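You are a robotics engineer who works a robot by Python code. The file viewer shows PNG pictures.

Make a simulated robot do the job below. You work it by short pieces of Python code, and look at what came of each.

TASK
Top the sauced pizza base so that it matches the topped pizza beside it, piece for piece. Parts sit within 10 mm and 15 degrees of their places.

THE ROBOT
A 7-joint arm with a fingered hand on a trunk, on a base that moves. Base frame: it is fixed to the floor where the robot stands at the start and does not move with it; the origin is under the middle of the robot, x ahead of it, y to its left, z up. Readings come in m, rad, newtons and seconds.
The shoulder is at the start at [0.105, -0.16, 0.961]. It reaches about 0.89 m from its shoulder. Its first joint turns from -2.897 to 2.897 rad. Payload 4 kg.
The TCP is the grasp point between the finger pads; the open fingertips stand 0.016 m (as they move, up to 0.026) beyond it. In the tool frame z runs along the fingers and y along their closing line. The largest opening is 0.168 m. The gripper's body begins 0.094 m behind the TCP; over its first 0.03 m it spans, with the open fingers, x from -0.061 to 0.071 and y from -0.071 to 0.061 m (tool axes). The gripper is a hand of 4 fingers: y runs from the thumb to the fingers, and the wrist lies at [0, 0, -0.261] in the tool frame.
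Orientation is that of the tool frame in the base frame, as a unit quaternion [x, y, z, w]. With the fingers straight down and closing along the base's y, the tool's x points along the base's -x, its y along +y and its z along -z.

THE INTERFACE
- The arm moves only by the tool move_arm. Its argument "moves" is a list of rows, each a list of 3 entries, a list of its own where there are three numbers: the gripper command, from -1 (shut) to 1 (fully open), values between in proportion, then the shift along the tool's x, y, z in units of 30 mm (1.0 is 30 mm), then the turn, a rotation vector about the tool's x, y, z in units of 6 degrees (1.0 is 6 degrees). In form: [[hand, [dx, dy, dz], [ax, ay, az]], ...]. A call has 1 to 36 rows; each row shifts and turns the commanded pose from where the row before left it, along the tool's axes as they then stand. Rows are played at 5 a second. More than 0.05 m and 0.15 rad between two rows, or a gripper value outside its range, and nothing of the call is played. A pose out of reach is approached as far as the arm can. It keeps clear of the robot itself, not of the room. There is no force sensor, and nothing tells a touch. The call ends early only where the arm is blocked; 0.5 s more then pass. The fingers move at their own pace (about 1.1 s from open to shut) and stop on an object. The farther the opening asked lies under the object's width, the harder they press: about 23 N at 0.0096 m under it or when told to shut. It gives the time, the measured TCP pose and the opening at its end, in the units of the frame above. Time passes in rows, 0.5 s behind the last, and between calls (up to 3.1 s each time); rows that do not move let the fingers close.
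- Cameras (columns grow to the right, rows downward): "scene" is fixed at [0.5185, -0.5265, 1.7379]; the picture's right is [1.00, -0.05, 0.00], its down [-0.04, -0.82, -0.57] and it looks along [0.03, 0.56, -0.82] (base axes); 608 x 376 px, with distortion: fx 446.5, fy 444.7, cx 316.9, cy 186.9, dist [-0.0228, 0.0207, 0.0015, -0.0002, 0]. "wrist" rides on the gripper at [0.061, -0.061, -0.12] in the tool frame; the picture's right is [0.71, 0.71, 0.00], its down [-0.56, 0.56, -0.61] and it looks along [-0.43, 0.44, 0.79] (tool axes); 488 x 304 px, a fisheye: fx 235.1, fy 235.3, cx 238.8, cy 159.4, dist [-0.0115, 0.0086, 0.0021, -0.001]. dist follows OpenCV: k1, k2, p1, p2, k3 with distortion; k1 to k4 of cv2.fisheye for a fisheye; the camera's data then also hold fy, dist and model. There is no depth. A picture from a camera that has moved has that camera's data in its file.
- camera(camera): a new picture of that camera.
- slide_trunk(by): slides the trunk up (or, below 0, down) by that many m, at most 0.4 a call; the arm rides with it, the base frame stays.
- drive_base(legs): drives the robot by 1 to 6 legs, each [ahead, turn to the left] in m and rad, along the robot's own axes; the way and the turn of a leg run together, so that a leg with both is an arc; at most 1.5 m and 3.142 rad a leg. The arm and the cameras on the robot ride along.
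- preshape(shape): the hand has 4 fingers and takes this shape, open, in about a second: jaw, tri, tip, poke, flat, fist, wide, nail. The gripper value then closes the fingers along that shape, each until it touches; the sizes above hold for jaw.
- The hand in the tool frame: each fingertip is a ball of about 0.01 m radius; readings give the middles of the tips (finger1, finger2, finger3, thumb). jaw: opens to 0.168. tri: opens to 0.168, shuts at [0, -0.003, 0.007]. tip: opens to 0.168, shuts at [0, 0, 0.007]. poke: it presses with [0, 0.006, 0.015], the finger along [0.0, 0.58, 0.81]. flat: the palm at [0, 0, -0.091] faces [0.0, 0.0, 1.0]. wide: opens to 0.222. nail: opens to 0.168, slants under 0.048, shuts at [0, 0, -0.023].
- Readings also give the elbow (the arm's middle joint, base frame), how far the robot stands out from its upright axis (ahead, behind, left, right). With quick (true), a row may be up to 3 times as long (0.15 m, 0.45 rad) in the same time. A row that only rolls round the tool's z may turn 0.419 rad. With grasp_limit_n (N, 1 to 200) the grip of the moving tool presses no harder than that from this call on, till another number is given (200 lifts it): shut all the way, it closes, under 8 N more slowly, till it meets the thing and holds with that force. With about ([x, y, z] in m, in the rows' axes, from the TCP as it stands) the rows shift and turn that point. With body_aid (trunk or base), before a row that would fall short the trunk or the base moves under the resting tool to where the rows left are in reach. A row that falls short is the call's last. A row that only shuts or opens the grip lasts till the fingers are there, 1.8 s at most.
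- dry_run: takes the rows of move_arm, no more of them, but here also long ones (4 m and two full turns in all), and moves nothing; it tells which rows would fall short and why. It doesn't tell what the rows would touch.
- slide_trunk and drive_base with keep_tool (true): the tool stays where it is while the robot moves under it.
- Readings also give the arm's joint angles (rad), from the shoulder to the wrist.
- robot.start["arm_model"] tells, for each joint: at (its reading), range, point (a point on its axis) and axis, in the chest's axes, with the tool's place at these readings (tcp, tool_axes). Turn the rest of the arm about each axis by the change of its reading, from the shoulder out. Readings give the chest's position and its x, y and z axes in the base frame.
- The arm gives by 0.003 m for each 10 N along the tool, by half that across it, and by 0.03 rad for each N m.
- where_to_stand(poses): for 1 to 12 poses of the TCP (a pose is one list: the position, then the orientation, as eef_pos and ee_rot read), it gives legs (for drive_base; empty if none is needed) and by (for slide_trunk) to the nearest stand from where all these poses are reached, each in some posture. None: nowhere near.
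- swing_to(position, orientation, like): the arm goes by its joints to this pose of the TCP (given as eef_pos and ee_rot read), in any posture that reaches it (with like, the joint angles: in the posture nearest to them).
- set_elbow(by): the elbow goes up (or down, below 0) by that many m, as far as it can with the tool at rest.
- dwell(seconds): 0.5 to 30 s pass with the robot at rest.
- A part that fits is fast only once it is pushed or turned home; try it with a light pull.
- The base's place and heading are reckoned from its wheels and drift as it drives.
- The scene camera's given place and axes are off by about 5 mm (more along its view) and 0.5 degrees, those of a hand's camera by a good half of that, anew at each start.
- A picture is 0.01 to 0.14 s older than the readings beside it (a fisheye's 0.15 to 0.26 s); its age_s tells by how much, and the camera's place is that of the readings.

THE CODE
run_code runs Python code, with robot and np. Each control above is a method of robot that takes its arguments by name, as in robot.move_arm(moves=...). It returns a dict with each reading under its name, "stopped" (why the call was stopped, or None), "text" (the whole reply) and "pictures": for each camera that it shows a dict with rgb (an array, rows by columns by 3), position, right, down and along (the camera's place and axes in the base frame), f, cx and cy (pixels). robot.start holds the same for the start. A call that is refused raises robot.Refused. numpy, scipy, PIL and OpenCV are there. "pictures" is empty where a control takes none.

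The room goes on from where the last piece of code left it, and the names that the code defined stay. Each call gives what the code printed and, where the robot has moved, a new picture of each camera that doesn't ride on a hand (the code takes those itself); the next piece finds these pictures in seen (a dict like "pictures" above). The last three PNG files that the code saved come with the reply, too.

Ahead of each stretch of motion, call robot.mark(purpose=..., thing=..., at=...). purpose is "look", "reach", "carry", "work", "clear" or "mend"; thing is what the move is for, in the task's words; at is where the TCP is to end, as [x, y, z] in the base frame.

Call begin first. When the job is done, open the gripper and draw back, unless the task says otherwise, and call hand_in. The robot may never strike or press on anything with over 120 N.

Request:
begin()

```text
The code runs in /workdir/runs/start0.
time_s: 0.0
eef_pos: [0.325, -0.2088, 1.1516]
ee_rot: [0.0, 1.0, -0.001, -0.001]
opening: 0.1678
shape: jaw
fingertips: [[0.0924, 0.0006, 0.0066], [-0.0001, 0.0932, 0.0069], [-0.0934, -0.0005, 0.0068], [0.0004, -0.0933, 0.0071]]
joint angles: [1.297, -1.077, -0.293, 1.599, -0.003, 1.836, -1.787]
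elbow: [0.0632, -0.1529, 1.3039]
trunk travel left (down, up): [-0.525, 0.065]
robot x, y, heading: [-0.0018, 0.0015, 0.003]
stands out: [0.43, 0.255, 0.267, 0.314]
chest position: [0.0006, 0.0005, 1.0411]
chest axes: [[1.0, 0.0, 0.0], [0.0, 1.0, 0.0], [0.0, 0.0, 1.0]]
at 0 s; pictures: scene
```

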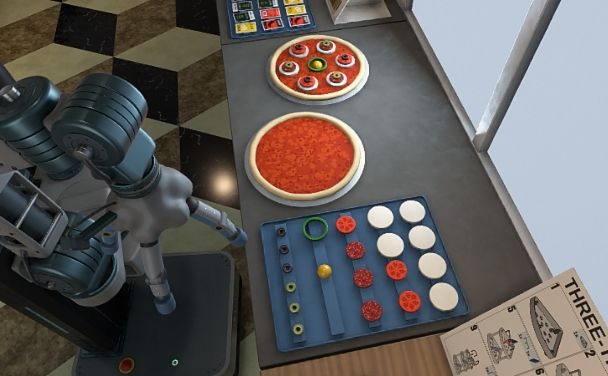

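```python
from PIL import Image
import cv2, json
print(robot.start.keys())
for k,v in robot.start.items():
    if k not in('pictures',): print(k, v)
s=robot.camera(camera='scene'); w=robot.camera(camera='wrist')
for r in (s,w):
    for k,p in r['pictures'].items():
        print(k,{a:b for a,b in p.items() if a!='rgb'})
S0=s['pictures']['scene']; W0=w['pictures']['wrist']
Image.fromarray(S0['rgb']).resize((1824,1128),Image.LANCZOS).save('s.png')
Image.fromarray(S0['rgb'][20:120,255:385]).resize((1300,1000),Image.BICUBIC).save('s2.png')
Image.fromarray(W0['rgb']).resize((1464,912),Image.LANCZOS).save('w.png')
```

```text
dict_keys(['stopped', 'text', 'time_s', 'eef_pos', 'ee_rot', 'opening', 'shape', 'fingertips', 'joint angles', 'elbow', 'trunk travel left (down, up)', 'robot x, y, heading', 'stands out', 'chest position', 'chest axes', 'pictures', 'arm_model'])
stopped None
text time_s: 0.0
eef_pos: [0.325, -0.2088, 1.1516]
ee_rot: [0.0, 1.0, -0.001, -0.001]
opening: 0.1678
shape: jaw
fingertips: [[0.0924, 0.0006, 0.0066], [-0.0001, 0.0932, 0.0069], [-0.0934, -0.0005, 0.0068], [0.0004, -0.0933, 0.0071]]
joint angles: [1.297, -1.077, -0.293, 1.599, -0.003, 1.836, -1.787]
elbow: [0.0632, -0.1529, 1.3039]
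trunk travel left (down, up): [-0.525, 0.065]
robot x, y, heading: [-0.0018, 0.0015, 0.003]
stands out: [0.43, 0.255, 0.267, 0.314]
chest position: [0.0006, 0.0005, 1.0411]
chest axes: [[1.0, 0.0, 0.0], [0.0, 1.0, 0.0], [0.0, 0.0, 1.0]]
time_s 0.0
eef_pos [0.325, -0.2088, 1.1516]
ee_rot [0.0, 1.0, -0.001, -0.001]
opening 0.1678
shape jaw
fingertips [[0.0924, 0.0006, 0.0066], [-0.0001, 0.0932, 0.0069], [-0.0934, -0.0005, 0.0068], [0.0004, -0.0933, 0.0071]]
joint angles [1.297, -1.077, -0.293, 1.599, -0.003, 1.836, -1.787]
elbow [0.0632, -0.1529, 1.3039]
trunk travel left (down, up) [-0.525, 0.065]
robot x, y, heading [-0.0018, 0.0015, 0.003]
stands out [0.43, 0.255, 0.267, 0.314]
chest position [0.0006, 0.0005, 1.0411]
chest axes [[1.0, 0.0, 0.0], [0.0, 1.0, 0.0], [0.0, 0.0, 1.0]]
arm_model {'at': [1.29748, -1.07652, -0.29252, 1.5982, -0.00367, 1.83591, -1.78792], 'range': [[-2.86234, 2.86234], [-2.35619, 2.35619], [-1.46608, 2.05949], [0.03491, 2.56563], [-1.46608, 1.46608], [-2.00713, 2.00713], [-3.00197, 3.00197]], 'point': [[0.06, 0.0, -0.1597], [0.1048, -0.1598, -0.0797], [0.1048, -0.1598, 0.0001], [0.0646, -0.1508, 0.2616], [0.2546, -0.1934, 0.3517], [0.3252, -0.209, 0.3713], [0.3252, -0.2091, 0.3013]], 'axis': [[0.0, 0.0, -1.0], [0.0, 0.0, -1.0], [0.2191, 0.9757, 0.0], [0.2191, 0.9757, 0.0], [0.2556, -0.0575, -0.9651], [0.2157, 0.9765, -0.001], [-0.0003, -0.001, -1.0]], 'slides': [False, False, False, False, False, False, False], 'tcp': [0.3251, -0.2093, 0.1105], 'tool_axes': [[-1.0, 0.0002, 0.0003], [0.0002, 1.0, -0.001], [-0.0003, -0.001, -1.0]]}
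scene {'position': array([ 0.5185, -0.5265,  1.7379]), 'right': array([ 0.9986, -0.0536,  0.    ]), 'down': array([-0.0442, -0.8237, -0.5654]), 'along': array([ 0.0303,  0.5645, -0.8249]), 'f': 446.5, 'cx': 316.9, 'cy': 186.9, 'fy': 444.7, 'dist': array([-0.0228,  0.0207,  0.0015, -0.0002,  0.    ]), 'model': 'radial', 'age_s': 0.04}
wrist {'position': array([ 0.2641, -0.27  ,  1.2723]), 'right': array([-7.060e-01,  7.082e-01, -3.000e-04]), 'down': array([0.5589, 0.5574, 0.6139]), 'along': array([ 0.435 ,  0.4333, -0.7894]), 'f': 235.1, 'cx': 238.8, 'cy': 159.4, 'fy': 235.3, 'dist': array([-0.0115,  0.0086,  0.0021, -0.001 ]), 'model': 'fisheye', 'age_s': 0.17}
at 0 s; pictures: s.png, s2.png, w.png
```

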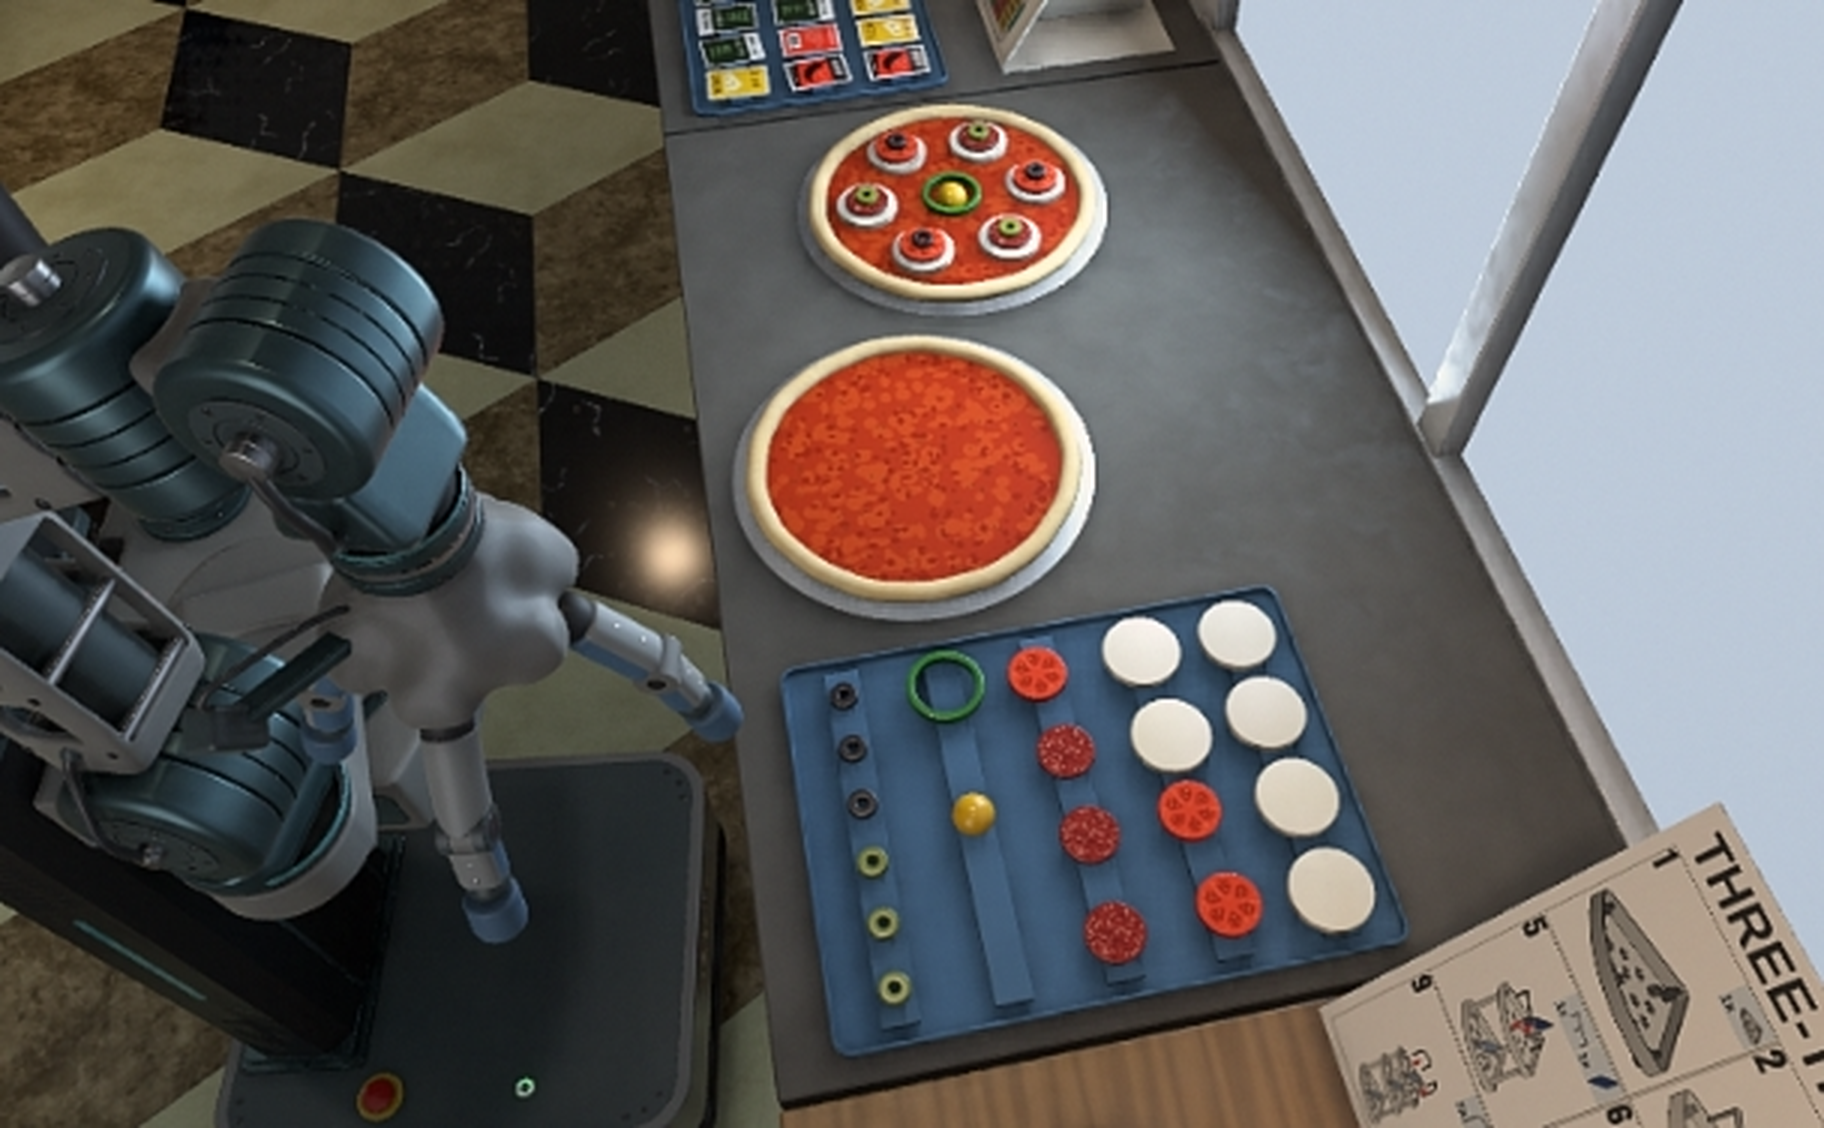

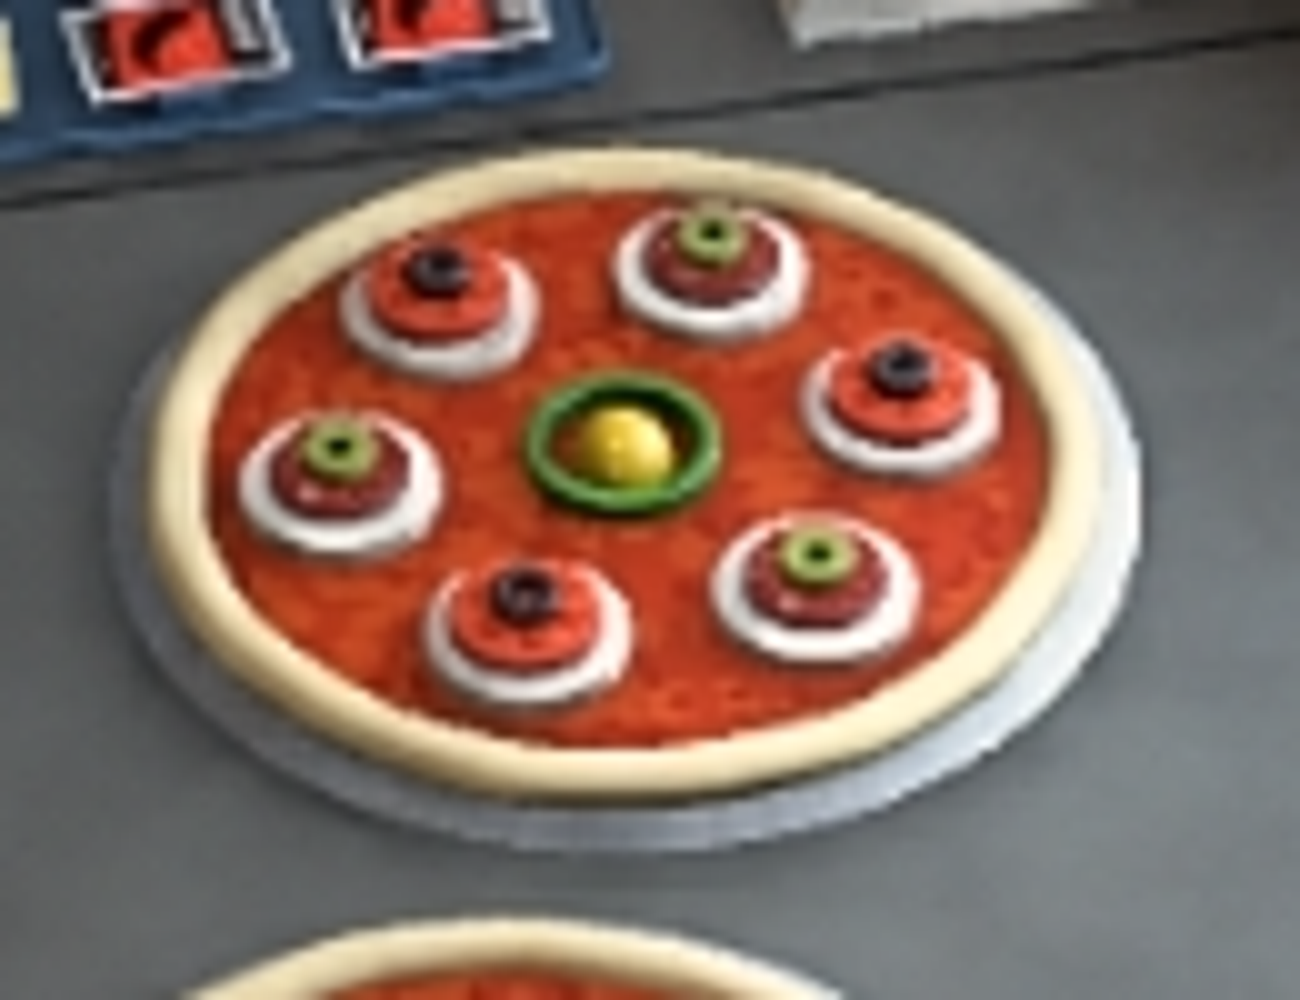

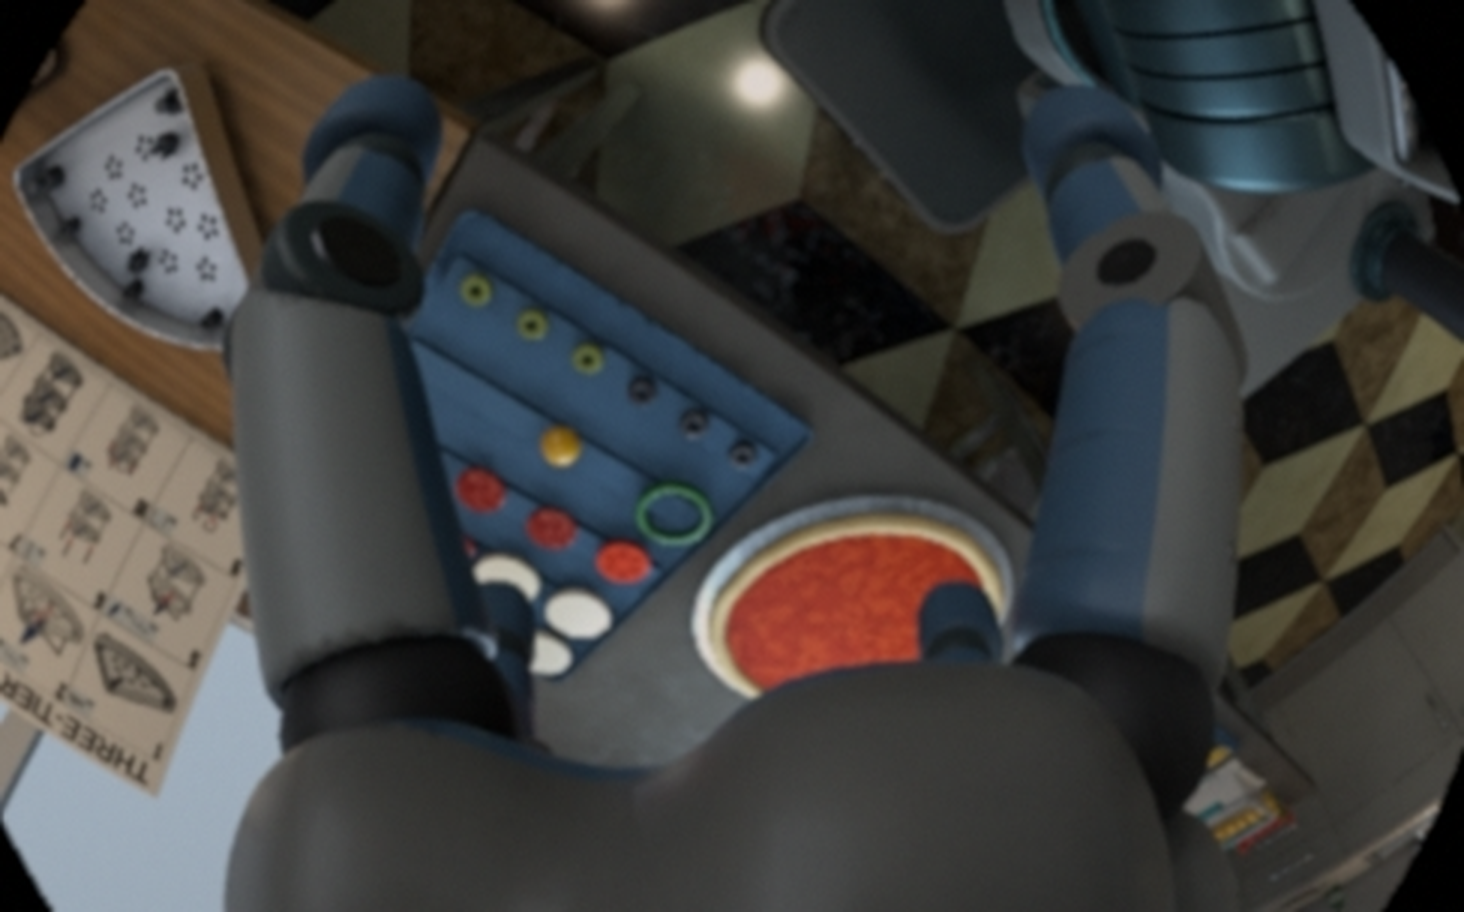

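```python
from scipy.spatial.transform import Rotation as Rot
from scipy.optimize import least_squares
np.set_printoptions(precision=4,suppress=True,linewidth=160)
def Kof(P): return np.array([[P['f'],0,P['cx']],[0,P['fy'],P['cy']],[0,0,1.]])
def Rof(P):
    R=np.stack([P['right'],P['down'],P['along']],1).astype(float)
    u,_,vt=np.linalg.svd(R); return u@vt
def rays(P,uv):
    uv=np.asarray(uv,float).reshape(-1,1,2)
    if P['model']=='fisheye': n=cv2.fisheye.undistortPoints(uv,Kof(P),np.array(P['dist'],float))
    else: n=cv2.undistortPoints(uv,Kof(P),np.array(P['dist'],float))
    n=n.reshape(-1,2); d=np.c_[n,np.ones(len(n))]@Rof(P).T
    return d/np.linalg.norm(d,axis=1,keepdims=True)
def proj(P,X):
    X=np.asarray(X,float).reshape(-1,3); c=(X-P['position'])@Rof(P)
    if P['model']=='fisheye':
        r=np.hypot(c[:,0],c[:,1]); th=np.arctan2(r,c[:,2]); k=P['dist']
        td=th*(1+k[0]*th**2+k[1]*th**4+k[2]*th**6+k[3]*th**8); sc=td/np.maximum(r,1e-12)
        return np.c_[P['f']*c[:,0]*sc+P['cx'],P['fy']*c[:,1]*sc+P['cy']]
    return cv2.projectPoints(c.reshape(-1,1,3),np.zeros(3),np.zeros(3),Kof(P),np.array(P['dist'],float))[0].reshape(-1,2)
def onz(P,uv,z):
    d=rays(P,uv); t=(z-P['position'][2])/d[:,2]; return P['position']+d*t[:,None]
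def tri(obs):
    A=np.zeros((3,3));b=np.zeros(3)
    L=[]
    for P,uv in obs:
        d=rays(P,uv)[0];M=np.eye(3)-np.outer(d,d);A+=M;b+=M@P['position'];L.append((M,P['position']))
    X=np.linalg.solve(A,b); return X,[np.linalg.norm(M@(X-p)) for M,p in L]
def u3(x,y): return ((x+.5)/3-.5,(y+.5)/3-.5)
pairs={'k1':((844,695),(743,453)),'k2':((852,748),(694,422)),'k3':((862,803),(641,389)),'g1':((872,861),(588,358)),'g2':((883,923),(532,325)),'g3':((894,988),(476,290)),
'ring':((946,686),(673,514)),'yel':((973,814),(561,446)),'t1':((1038,672),(623,563)),'s1':((1066,750),(552,528)),'s2':((1089,834),(481,489)),'m1':((1141,650),(578,614))}
for k,(a,b) in pairs.items():
    print(k,*tri([(S0,u3(*a)),(W0,u3(*b))]))
Image.fromarray(S0['rgb'][185:365,250:480]).resize((1610,1260),Image.BICUBIC).save('s2.png')
```

```text
k1 [ 0.4641 -0.0423  0.8556] [np.float64(0.0025062822627843675), np.float64(0.002506282262784479)]
k2 [ 0.4694 -0.087   0.8568] [np.float64(0.0023676244840583833), np.float64(0.0023676244840583655)]
k3 [ 0.4756 -0.1314  0.8571] [np.float64(0.002858121393138722), np.float64(0.0028581213931387706)]
g1 [ 0.4819 -0.1745  0.8578] [np.float64(0.0019859786598800935), np.float64(0.001985978659880033)]
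g2 [ 0.4883 -0.2185  0.8581] [np.float64(0.0015644089753913547), np.float64(0.0015644089753912632)]
g3 [ 0.4942 -0.2625  0.8575] [np.float64(0.0017624169497838323), np.float64(0.0017624169497837952)]
ring [ 0.5404 -0.0411  0.86  ] [np.float64(0.002490787525373201), np.float64(0.002490787525373185)]
yel [ 0.5539 -0.1424  0.8556] [np.float64(0.002003352714955803), np.float64(0.0020033527149559234)]
t1 [ 0.61   -0.0333  0.8596] [np.float64(0.003089004985702714), np.float64(0.0030890049857027055)]
s1 [ 0.6245 -0.0976  0.8563] [np.float64(0.003170200749666607), np.float64(0.0031702007496665586)]
s2 [ 0.6338 -0.1631  0.8558] [np.float64(0.0031621877037998), np.float64(0.003162187703799899)]
m1 [ 0.6897 -0.0197  0.8603] [np.float64(0.003969616512012645), np.float64(0.003969616512012596)]
at 0 s; pictures: s2.png
```

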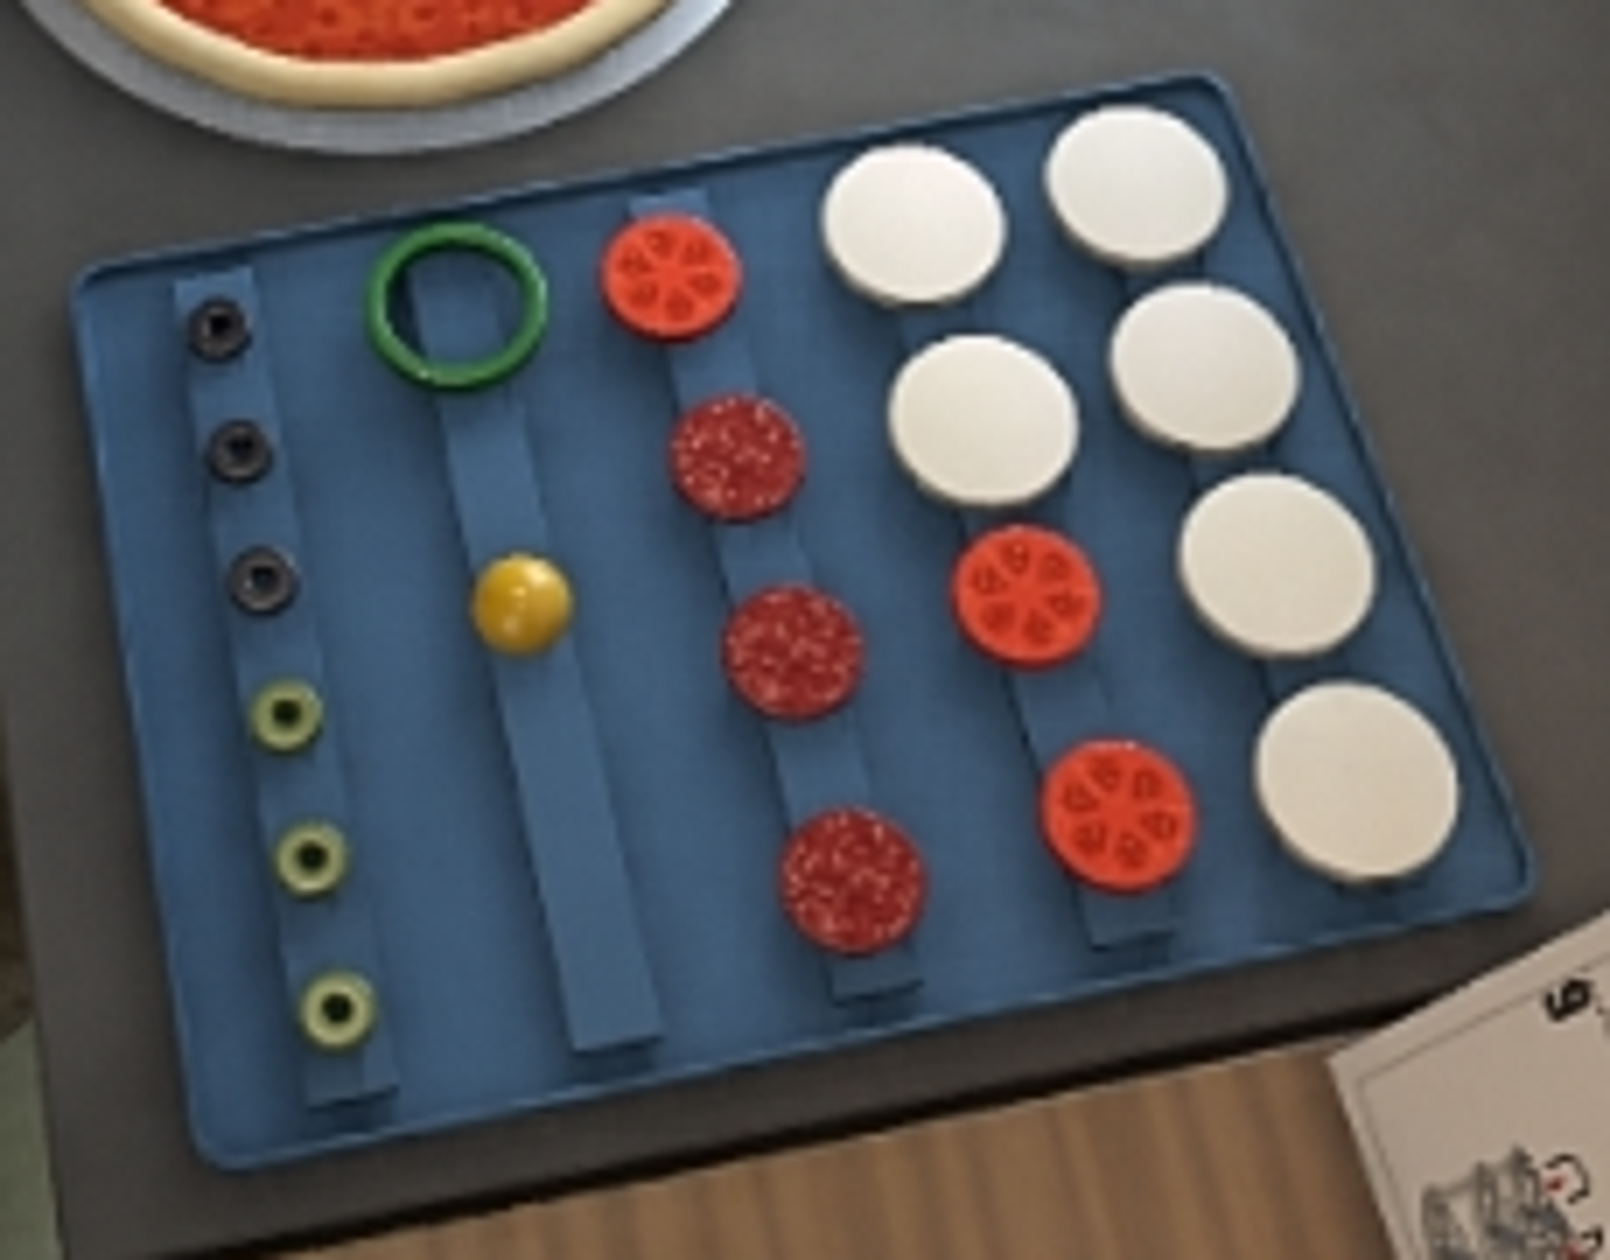

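```python
def avgpic(cam,n=8):
    ps=[robot.camera(camera=cam)['pictures'][cam] for _ in range(n)]
    P=dict(ps[-1]); P['rgb']=np.mean([p['rgb'].astype(np.float32) for p in ps],0); 
    print('noise',np.std(ps[0]['rgb'].astype(float)-ps[-1]['rgb']))
    return P
S0=avgpic('scene');W0=avgpic('wrist')
def rect(P,z,x0,x1,y0,y1,res=0.0005,grid=0.05):
    xs=np.arange(x0,x1,res);ys=np.arange(y1,y0,-res)
    X,Y=np.meshgrid(xs,ys);uv=proj(P,np.c_[X.ravel(),Y.ravel(),np.full(X.size,z)]).reshape(*X.shape,2).astype(np.float32)
    im=np.clip(cv2.remap(P['rgb'].astype(np.float32),uv[...,0],uv[...,1],cv2.INTER_CUBIC),0,255).astype(np.uint8).copy()
    if grid:
        for x in np.arange(np.ceil(x0/grid)*grid,x1,grid):
            c=int(round((x-x0)/res));cv2.line(im,(c,0),(c,12),(255,255,0),1);cv2.putText(im,'%.2f'%x,(c+2,24),0,0.45,(255,255,0),1)
        for y in np.arange(np.ceil(y0/grid)*grid,y1,grid):
            r=int(round((y1-y)/res));cv2.line(im,(0,r),(12,r),(255,255,0),1);cv2.putText(im,'%.2f'%y,(14,r+4),0,0.45,(255,255,0),1)
    return im
Image.fromarray(rect(S0,0.857,0.38,0.88,-0.34,0.06,0.0004)).save('a.png')
Image.fromarray(rect(S0,0.857,0.34,0.80,-0.02,0.76,0.0006)).save('b.png')
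Image.fromarray(np.clip(S0['rgb'][150:330,110:260],0,255).astype(np.uint8)).resize((1050,1260),Image.BICUBIC).save('c.png')
print(robot.camera(camera='scene')['text'])
```

```text
noise 1.0821420307681948
noise 2.124815239575337
taken
at 0 s; pictures: a.png, b.png, c.png
```

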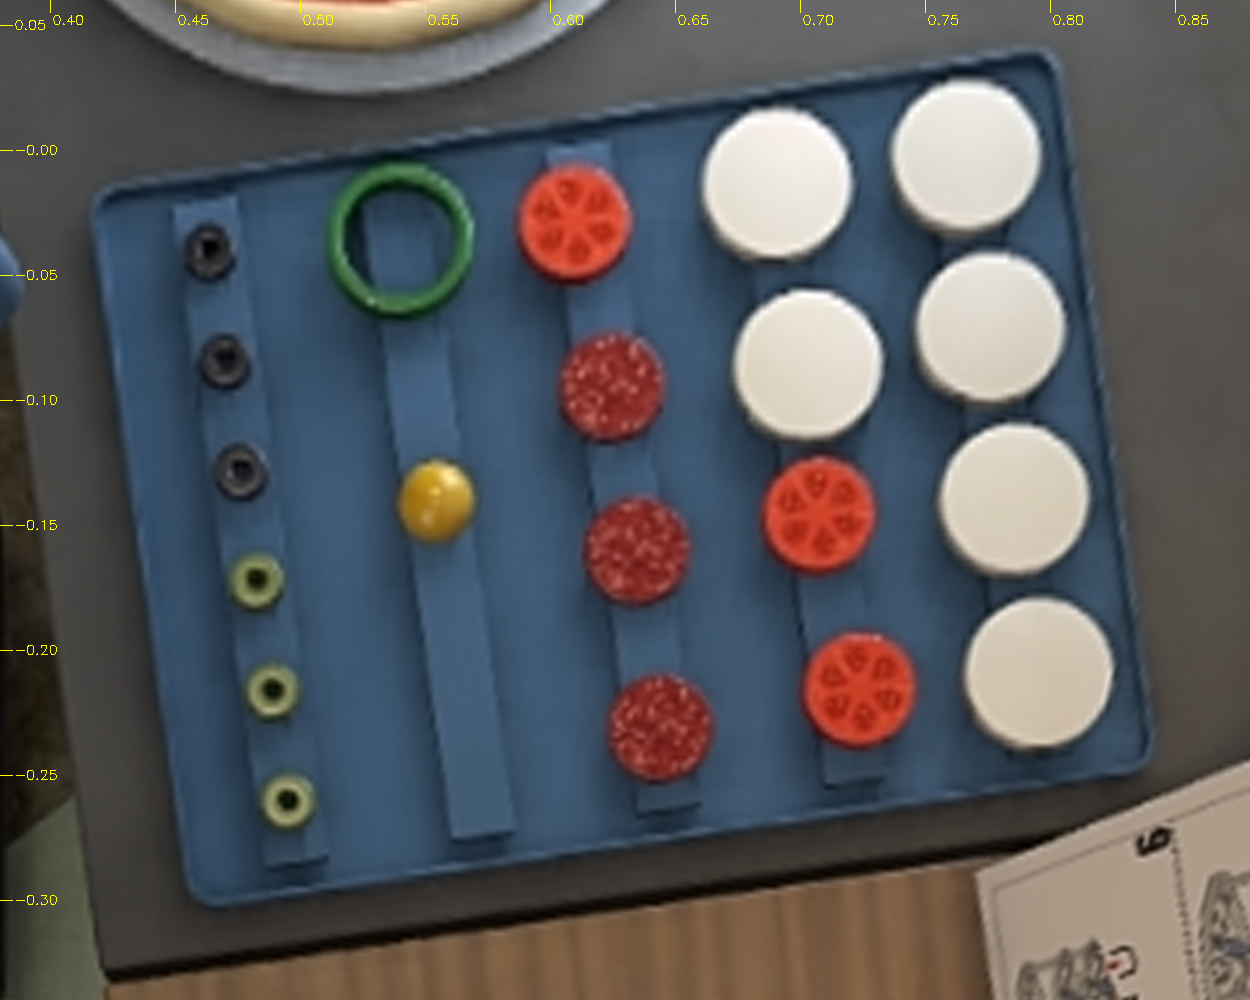

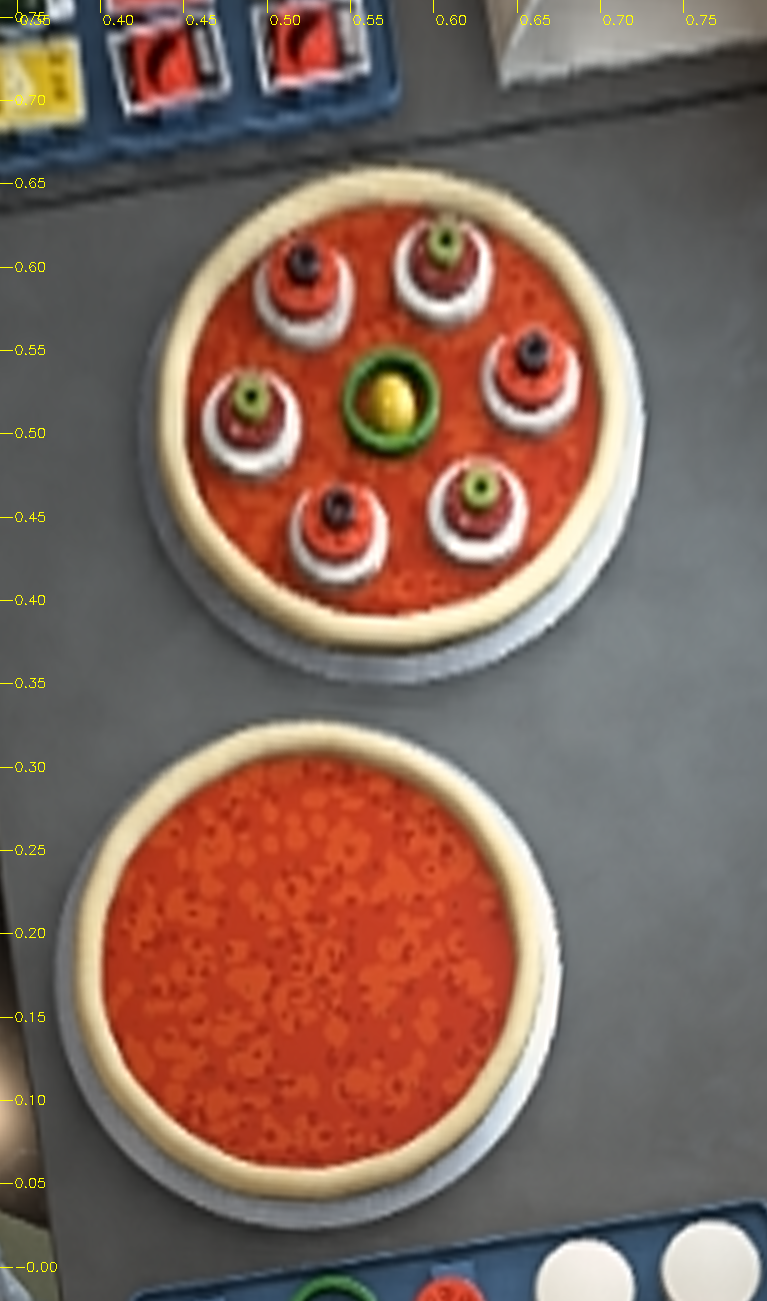

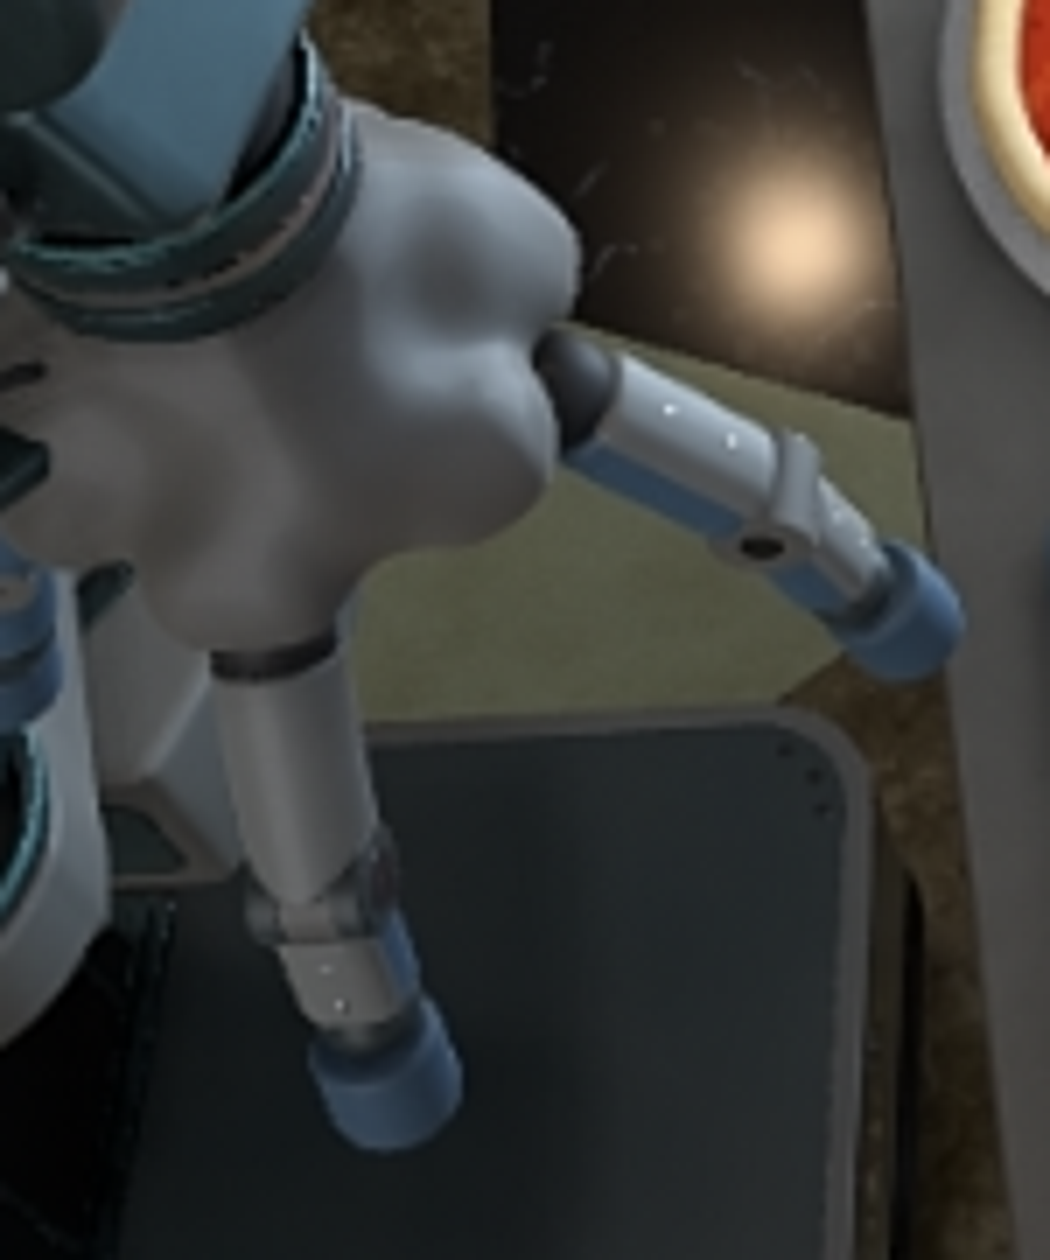

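```python
R0=np.array([[-1,0,0],[0,1,0],[0,0,-1.]])
def Ryaw(deg): return Rot.from_euler('z',deg,degrees=True).as_matrix()@R0
def gval(w): return float(np.clip(w/0.084-1,-1,1))
cmd={'p':np.array(robot.start['eef_pos'],float),'R':Rot.from_quat(robot.start['ee_rot']).as_matrix(),'g':1.0}
def mkrows(poses,c=None):
    c=c or cmd
    p=c['p'].copy();R=c['R'].copy();rows=[]
    for (q,Q,g) in poses:
        d=R.T@(q-p);rv=Rot.from_matrix(R.T@Q).as_rotvec()
        rows.append([float(g),[float(x) for x in d/0.03],[float(x) for x in np.degrees(rv)/6]])
        p=np.array(q,float);R=Q
    return rows,{'p':p,'R':R,'g':poses[-1][2]}
def line(p1,yaw,g,n,c=None,ease=True):
    c=c or cmd
    rv=Rot.from_matrix(c['R'].T@Ryaw(yaw)).as_rotvec();out=[]
    for i in range(1,n+1):
        s=i/n
        if ease: s=0.5*s+0.5*(3*s*s-2*s**3)
        out.append((c['p']+(np.array(p1)-c['p'])*s,c['R']@Rot.from_rotvec(rv*s).as_matrix(),c['g']+(g-c['g'])*s))
    return out
ps=line([0.50,-0.125,1.04],-37,0.8,7)
rows,_=mkrows(ps)
print(np.round([np.linalg.norm(r[1])*30 for r in rows],1),np.round([np.linalg.norm(r[2])*6 for r in rows],1))
print(robot.dry_run(moves=rows)['text'])
c=dict(cmd);allp=[]
for p,y in [([0.5,-0.125,1.04],-37),([0.69,-0.02,0.87],-37),([0.795,-0.21,0.87],-37),([0.53,0.265,0.87],-7),([0.44,0.17,0.87],-37),([0.49,-0.26,0.87],-82),([0.49,-0.26,0.87],8)]:
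    allp.append((np.array(p),Ryaw(y),0))
print(robot.dry_run(moves=mkrows(allp)[0])['text'])
```

```text
[22.2 32.  37.8 39.8 37.8 32.  22.2] [3.7 5.3 6.3 6.6 6.3 5.3 3.7]
every row is in reach
fingertips at the last pose, as now bent (base frame): [[0.426, -0.069, 1.033], [0.556, -0.051, 1.033], [0.575, -0.181, 1.033], [0.444, -0.2, 1.033]]
would fall short: row 3, 4 (row 3: the arm can't take that pose from this posture; short by 0.076 m and 0.0 rad; another posture of the arm reaches the last pose; with body_aid the robot looks for a place from which the rows are in reach)
fingertips at the last pose, as now bent (base frame): [[0.398, -0.273, 0.863], [0.478, -0.168, 0.863], [0.583, -0.247, 0.863], [0.503, -0.352, 0.863]]
at 0 s; pictures: scene
```

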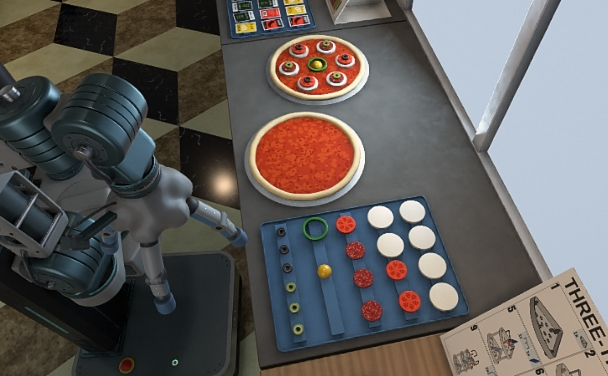

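```python
def quat(y): return [float(x) for x in Rot.from_matrix(Ryaw(y)).as_quat()]
PP=[[0.797,-0.212,0.86]+quat(-37),[0.797,-0.212,0.92]+quat(-37),[0.767,-0.003,0.92]+quat(-37),[0.555,0.26,0.92]+quat(-7),[0.61,0.19,0.92]+quat(-37),[0.47,0.25,0.92]+quat(-67),[0.465,-0.04,0.86]+quat(-82),[0.495,-0.26,0.86]+quat(-82)]
print(robot.where_to_stand(poses=PP)['text'])
# base's front corner & edge, from both cameras
print('base corner',tri([(S0,u3(695,762)),(W0,u3(950,228))]))
for z in (0.2,0.25,0.3,0.35): print(z,onz(S0,[u3(703,800),u3(690,1100),u3(600,752)],z).round(3).tolist(),onz(W0,[u3(900,195),u3(790,80),u3(1000,205)],z).round(3).tolist())
print('counter edge',onz(S0,[u3(782,1105),u3(715,600),u3(668,135)],0.835))
g=np.clip(255*(W0['rgb']/255)**0.55,0,255).astype(np.uint8)
Image.fromarray(g[0:200,130:380]).resize((1500,1200),Image.BICUBIC).save('a.png')
g=np.clip(255*(S0['rgb']/255)**0.55,0,255).astype(np.uint8)
Image.fromarray(g[180:376,60:300]).resize((1440,1176),Image.BICUBIC).save('b.png')
```

```text
legs: [[0.0, 0.244], [0.3092, 0.0], [0.0, 0.017]]
by: -0.1
base corner (array([0.2274, 0.2455, 0.1656]), [np.float64(0.007017056099611118), np.float64(0.007017056099611052)])
0.2 [[0.248, 0.183, 0.2], [0.251, -0.173, 0.2], [0.113, 0.257, 0.2]] [[0.256, 0.124, 0.2], [0.26, -0.126, 0.2], [0.136, 0.246, 0.2]]
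0.25 [[0.256, 0.16, 0.25], [0.26, -0.185, 0.25], [0.127, 0.231, 0.25]] [[0.256, 0.105, 0.25], [0.26, -0.132, 0.25], [0.142, 0.222, 0.25]]
0.3 [[0.265, 0.137, 0.3], [0.269, -0.196, 0.3], [0.14, 0.206, 0.3]] [[0.257, 0.087, 0.3], [0.26, -0.139, 0.3], [0.148, 0.198, 0.3]]
0.35 [[0.274, 0.114, 0.35], [0.277, -0.208, 0.35], [0.153, 0.18, 0.35]] [[0.257, 0.069, 0.35], [0.26, -0.146, 0.35], [0.154, 0.174, 0.35]]
counter edge [[ 0.4206 -0.3251  0.835 ]
 [ 0.3601  0.0643  0.835 ]
 [ 0.283   0.6534  0.835 ]]
at 0 s; pictures: scene, a.png, b.png
```

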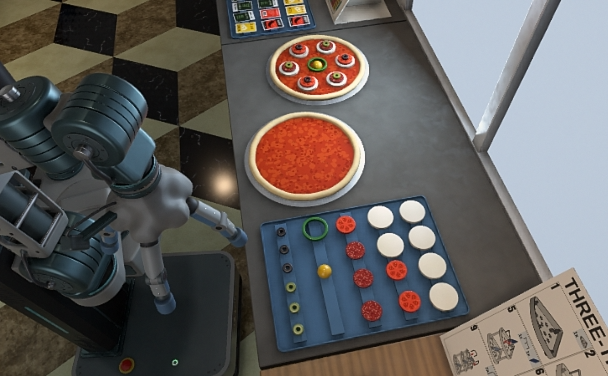

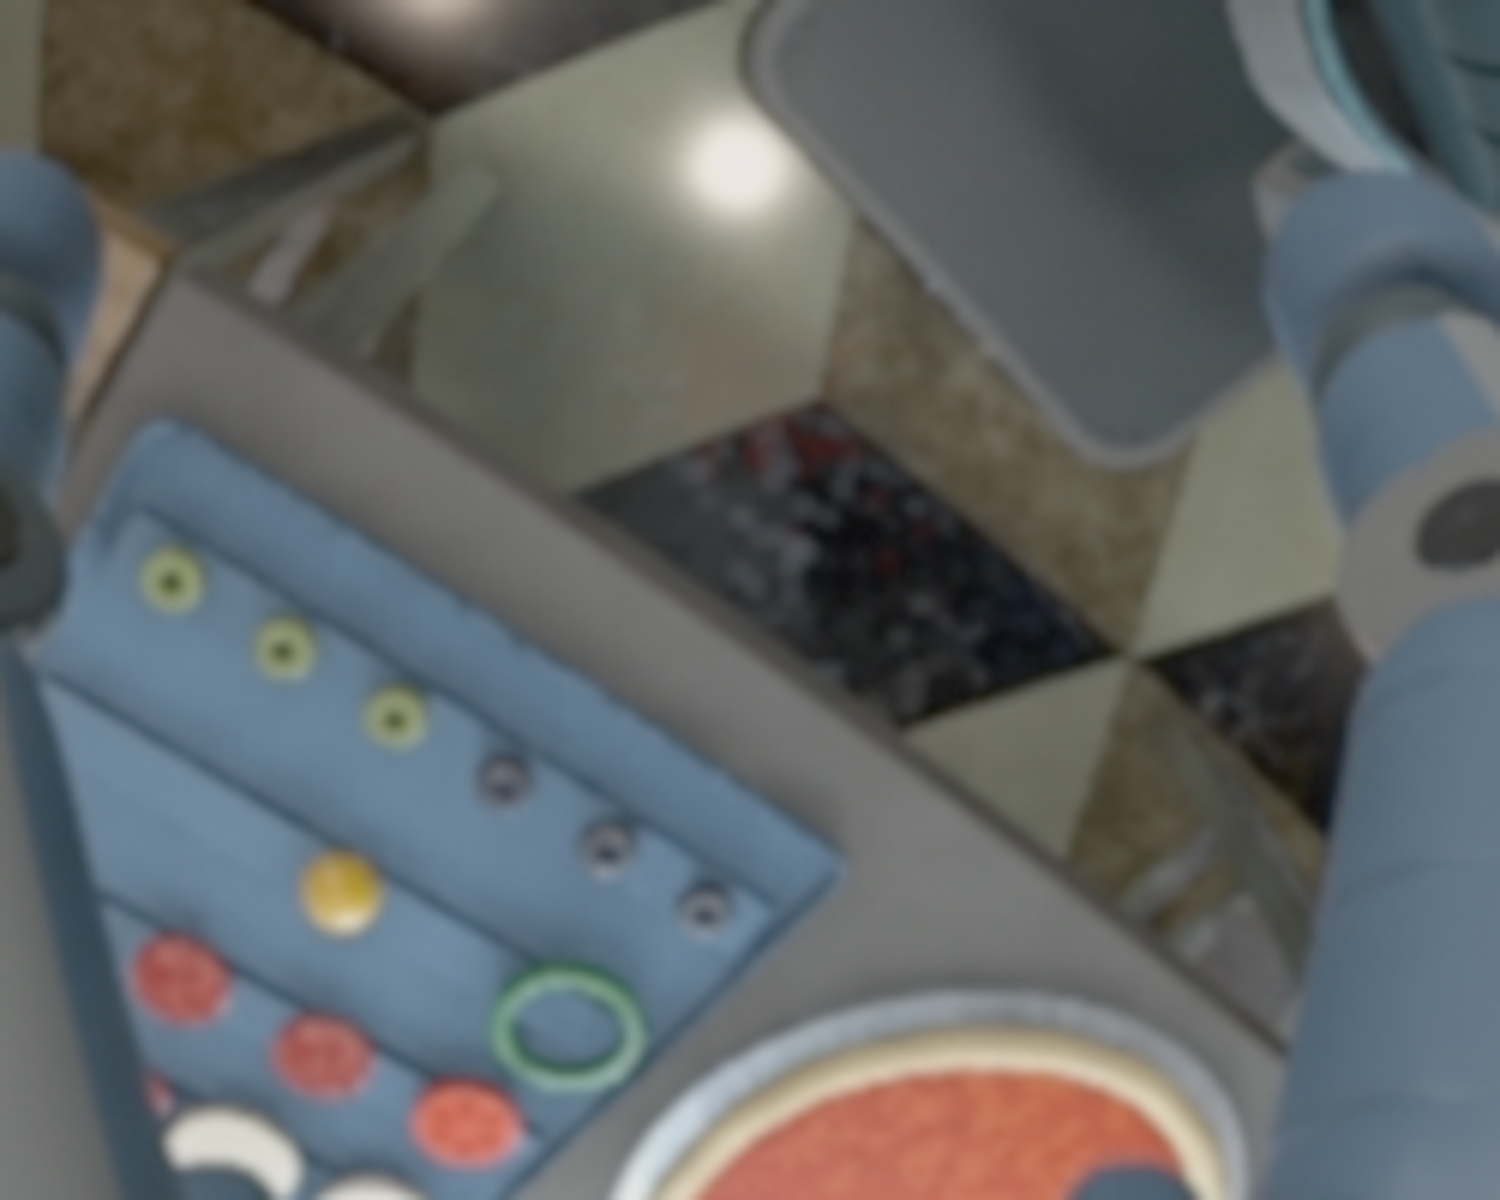

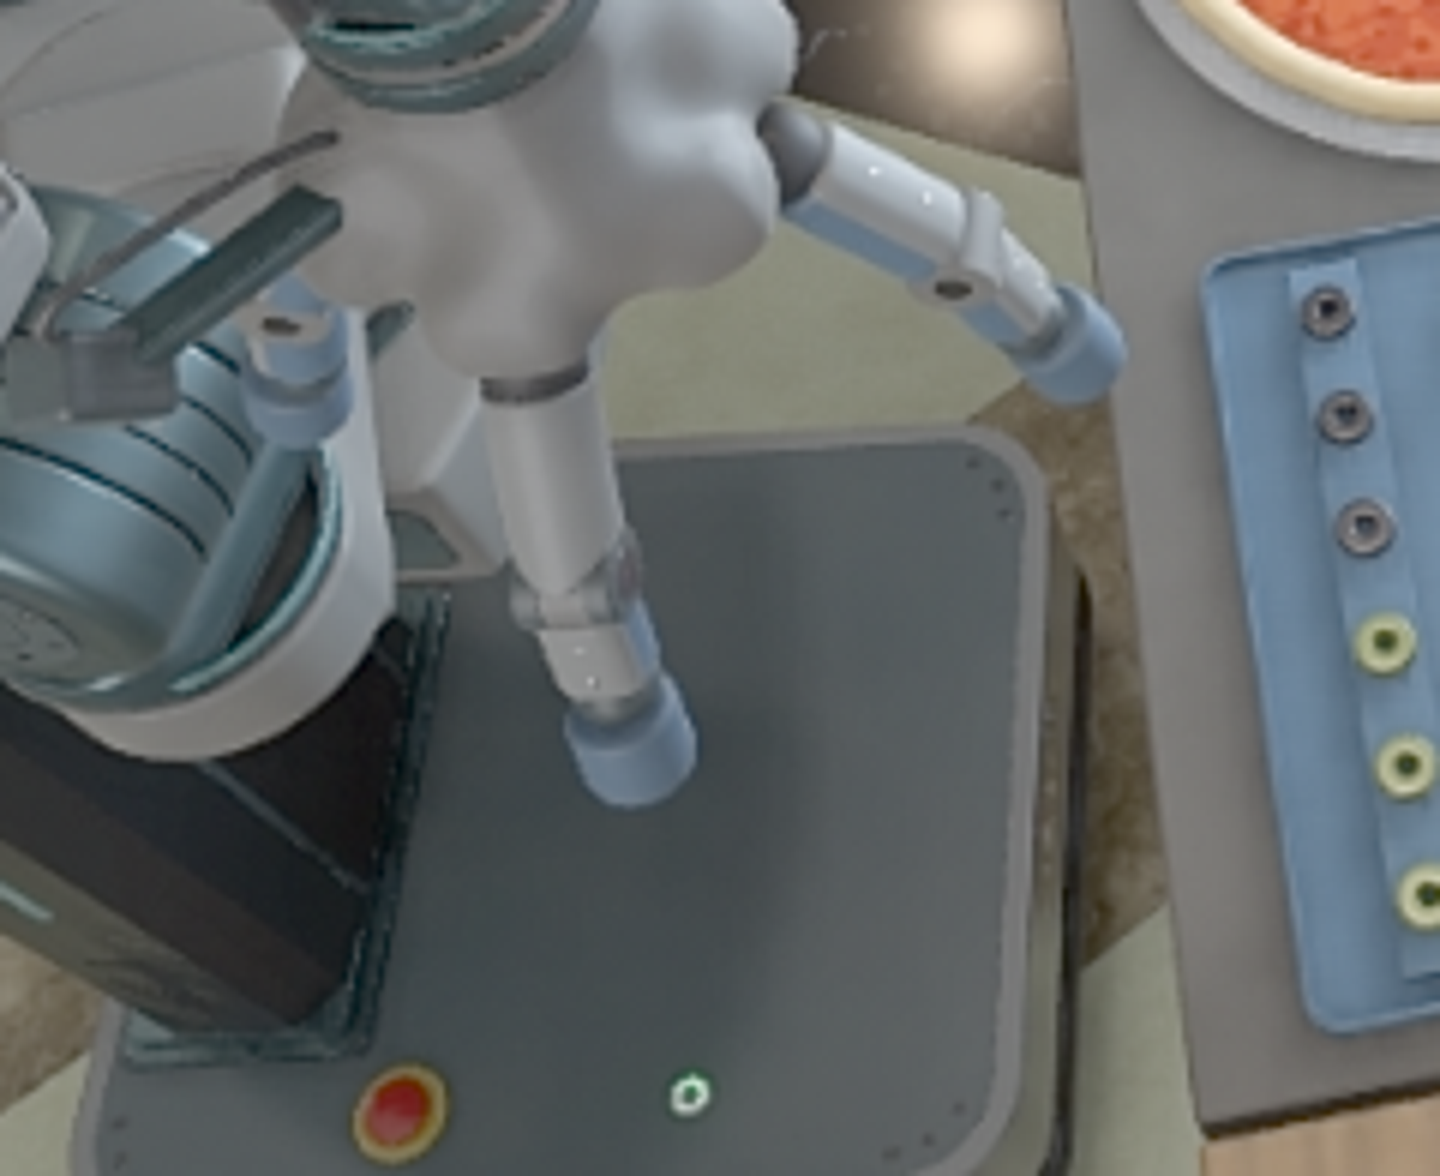

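```python
Wg=dict(W0);Wg['rgb']=255*(W0['rgb']/255)**0.55
Image.fromarray(rect(Wg,0.0,-0.1,1.0,-0.7,0.8,0.0013,0.1)).save('a.png')
T=[([0.69,-0.02,0.92],-37),([0.797,-0.212,0.92],-37),([0.797,-0.212,0.86],-37),([0.767,-0.003,0.92],-37),([0.555,0.26,0.92],-7),([0.61,0.19,0.92],-37),([0.47,0.25,0.86],-67),([0.44,0.17,0.86],-37),([0.465,-0.04,0.86],-82),([0.495,-0.26,0.86],-82)]
for dx,dy,th in [(0,0,0),(0.08,0,0),(0.12,0,0),(0.15,0,0),(0.18,0,0),(0.22,0,0),(0.15,0.02,8)]:
    Rz=Rot.from_euler('z',-th,degrees=True).as_matrix()
    allp=[(Rz@(np.array(p)-[dx,dy,0]),Ryaw(y-th),0) for p,y in T]
    print(dx,dy,th,robot.dry_run(moves=mkrows(allp)[0])['text'].split('\n')[0])
```

```text
0 0 0 would fall short: row 2, 3, 4 (row 2: the arm can't take that pose from this posture; short by 0.098 m and 0.0 rad; another posture of the arm reaches the last pose; with body_aid the robot looks for a place from which the rows are in reach)
0.08 0 0 every row is in reach
0.12 0 0 every row is in reach
0.15 0 0 every row is in reach
0.18 0 0 would fall short: row 9, 10 (row 9: the arm would meet the robot's body; short by 0.129 m and 0.471 rad; another posture of the arm reaches the last pose; with body_aid the robot looks for a place from which the rows are in reach)
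0.22 0 0 would fall short: row 7, 8, 9, 10 (row 7: the arm would meet the robot's body; short by 0.029 m and 0.087 rad; another posture of the arm reaches the last pose; with body_aid the robot looks for a place from which the rows are in reach)
0.15 0.02 8 every row is in reach
at 0 s; pictures: scene, a.png
```

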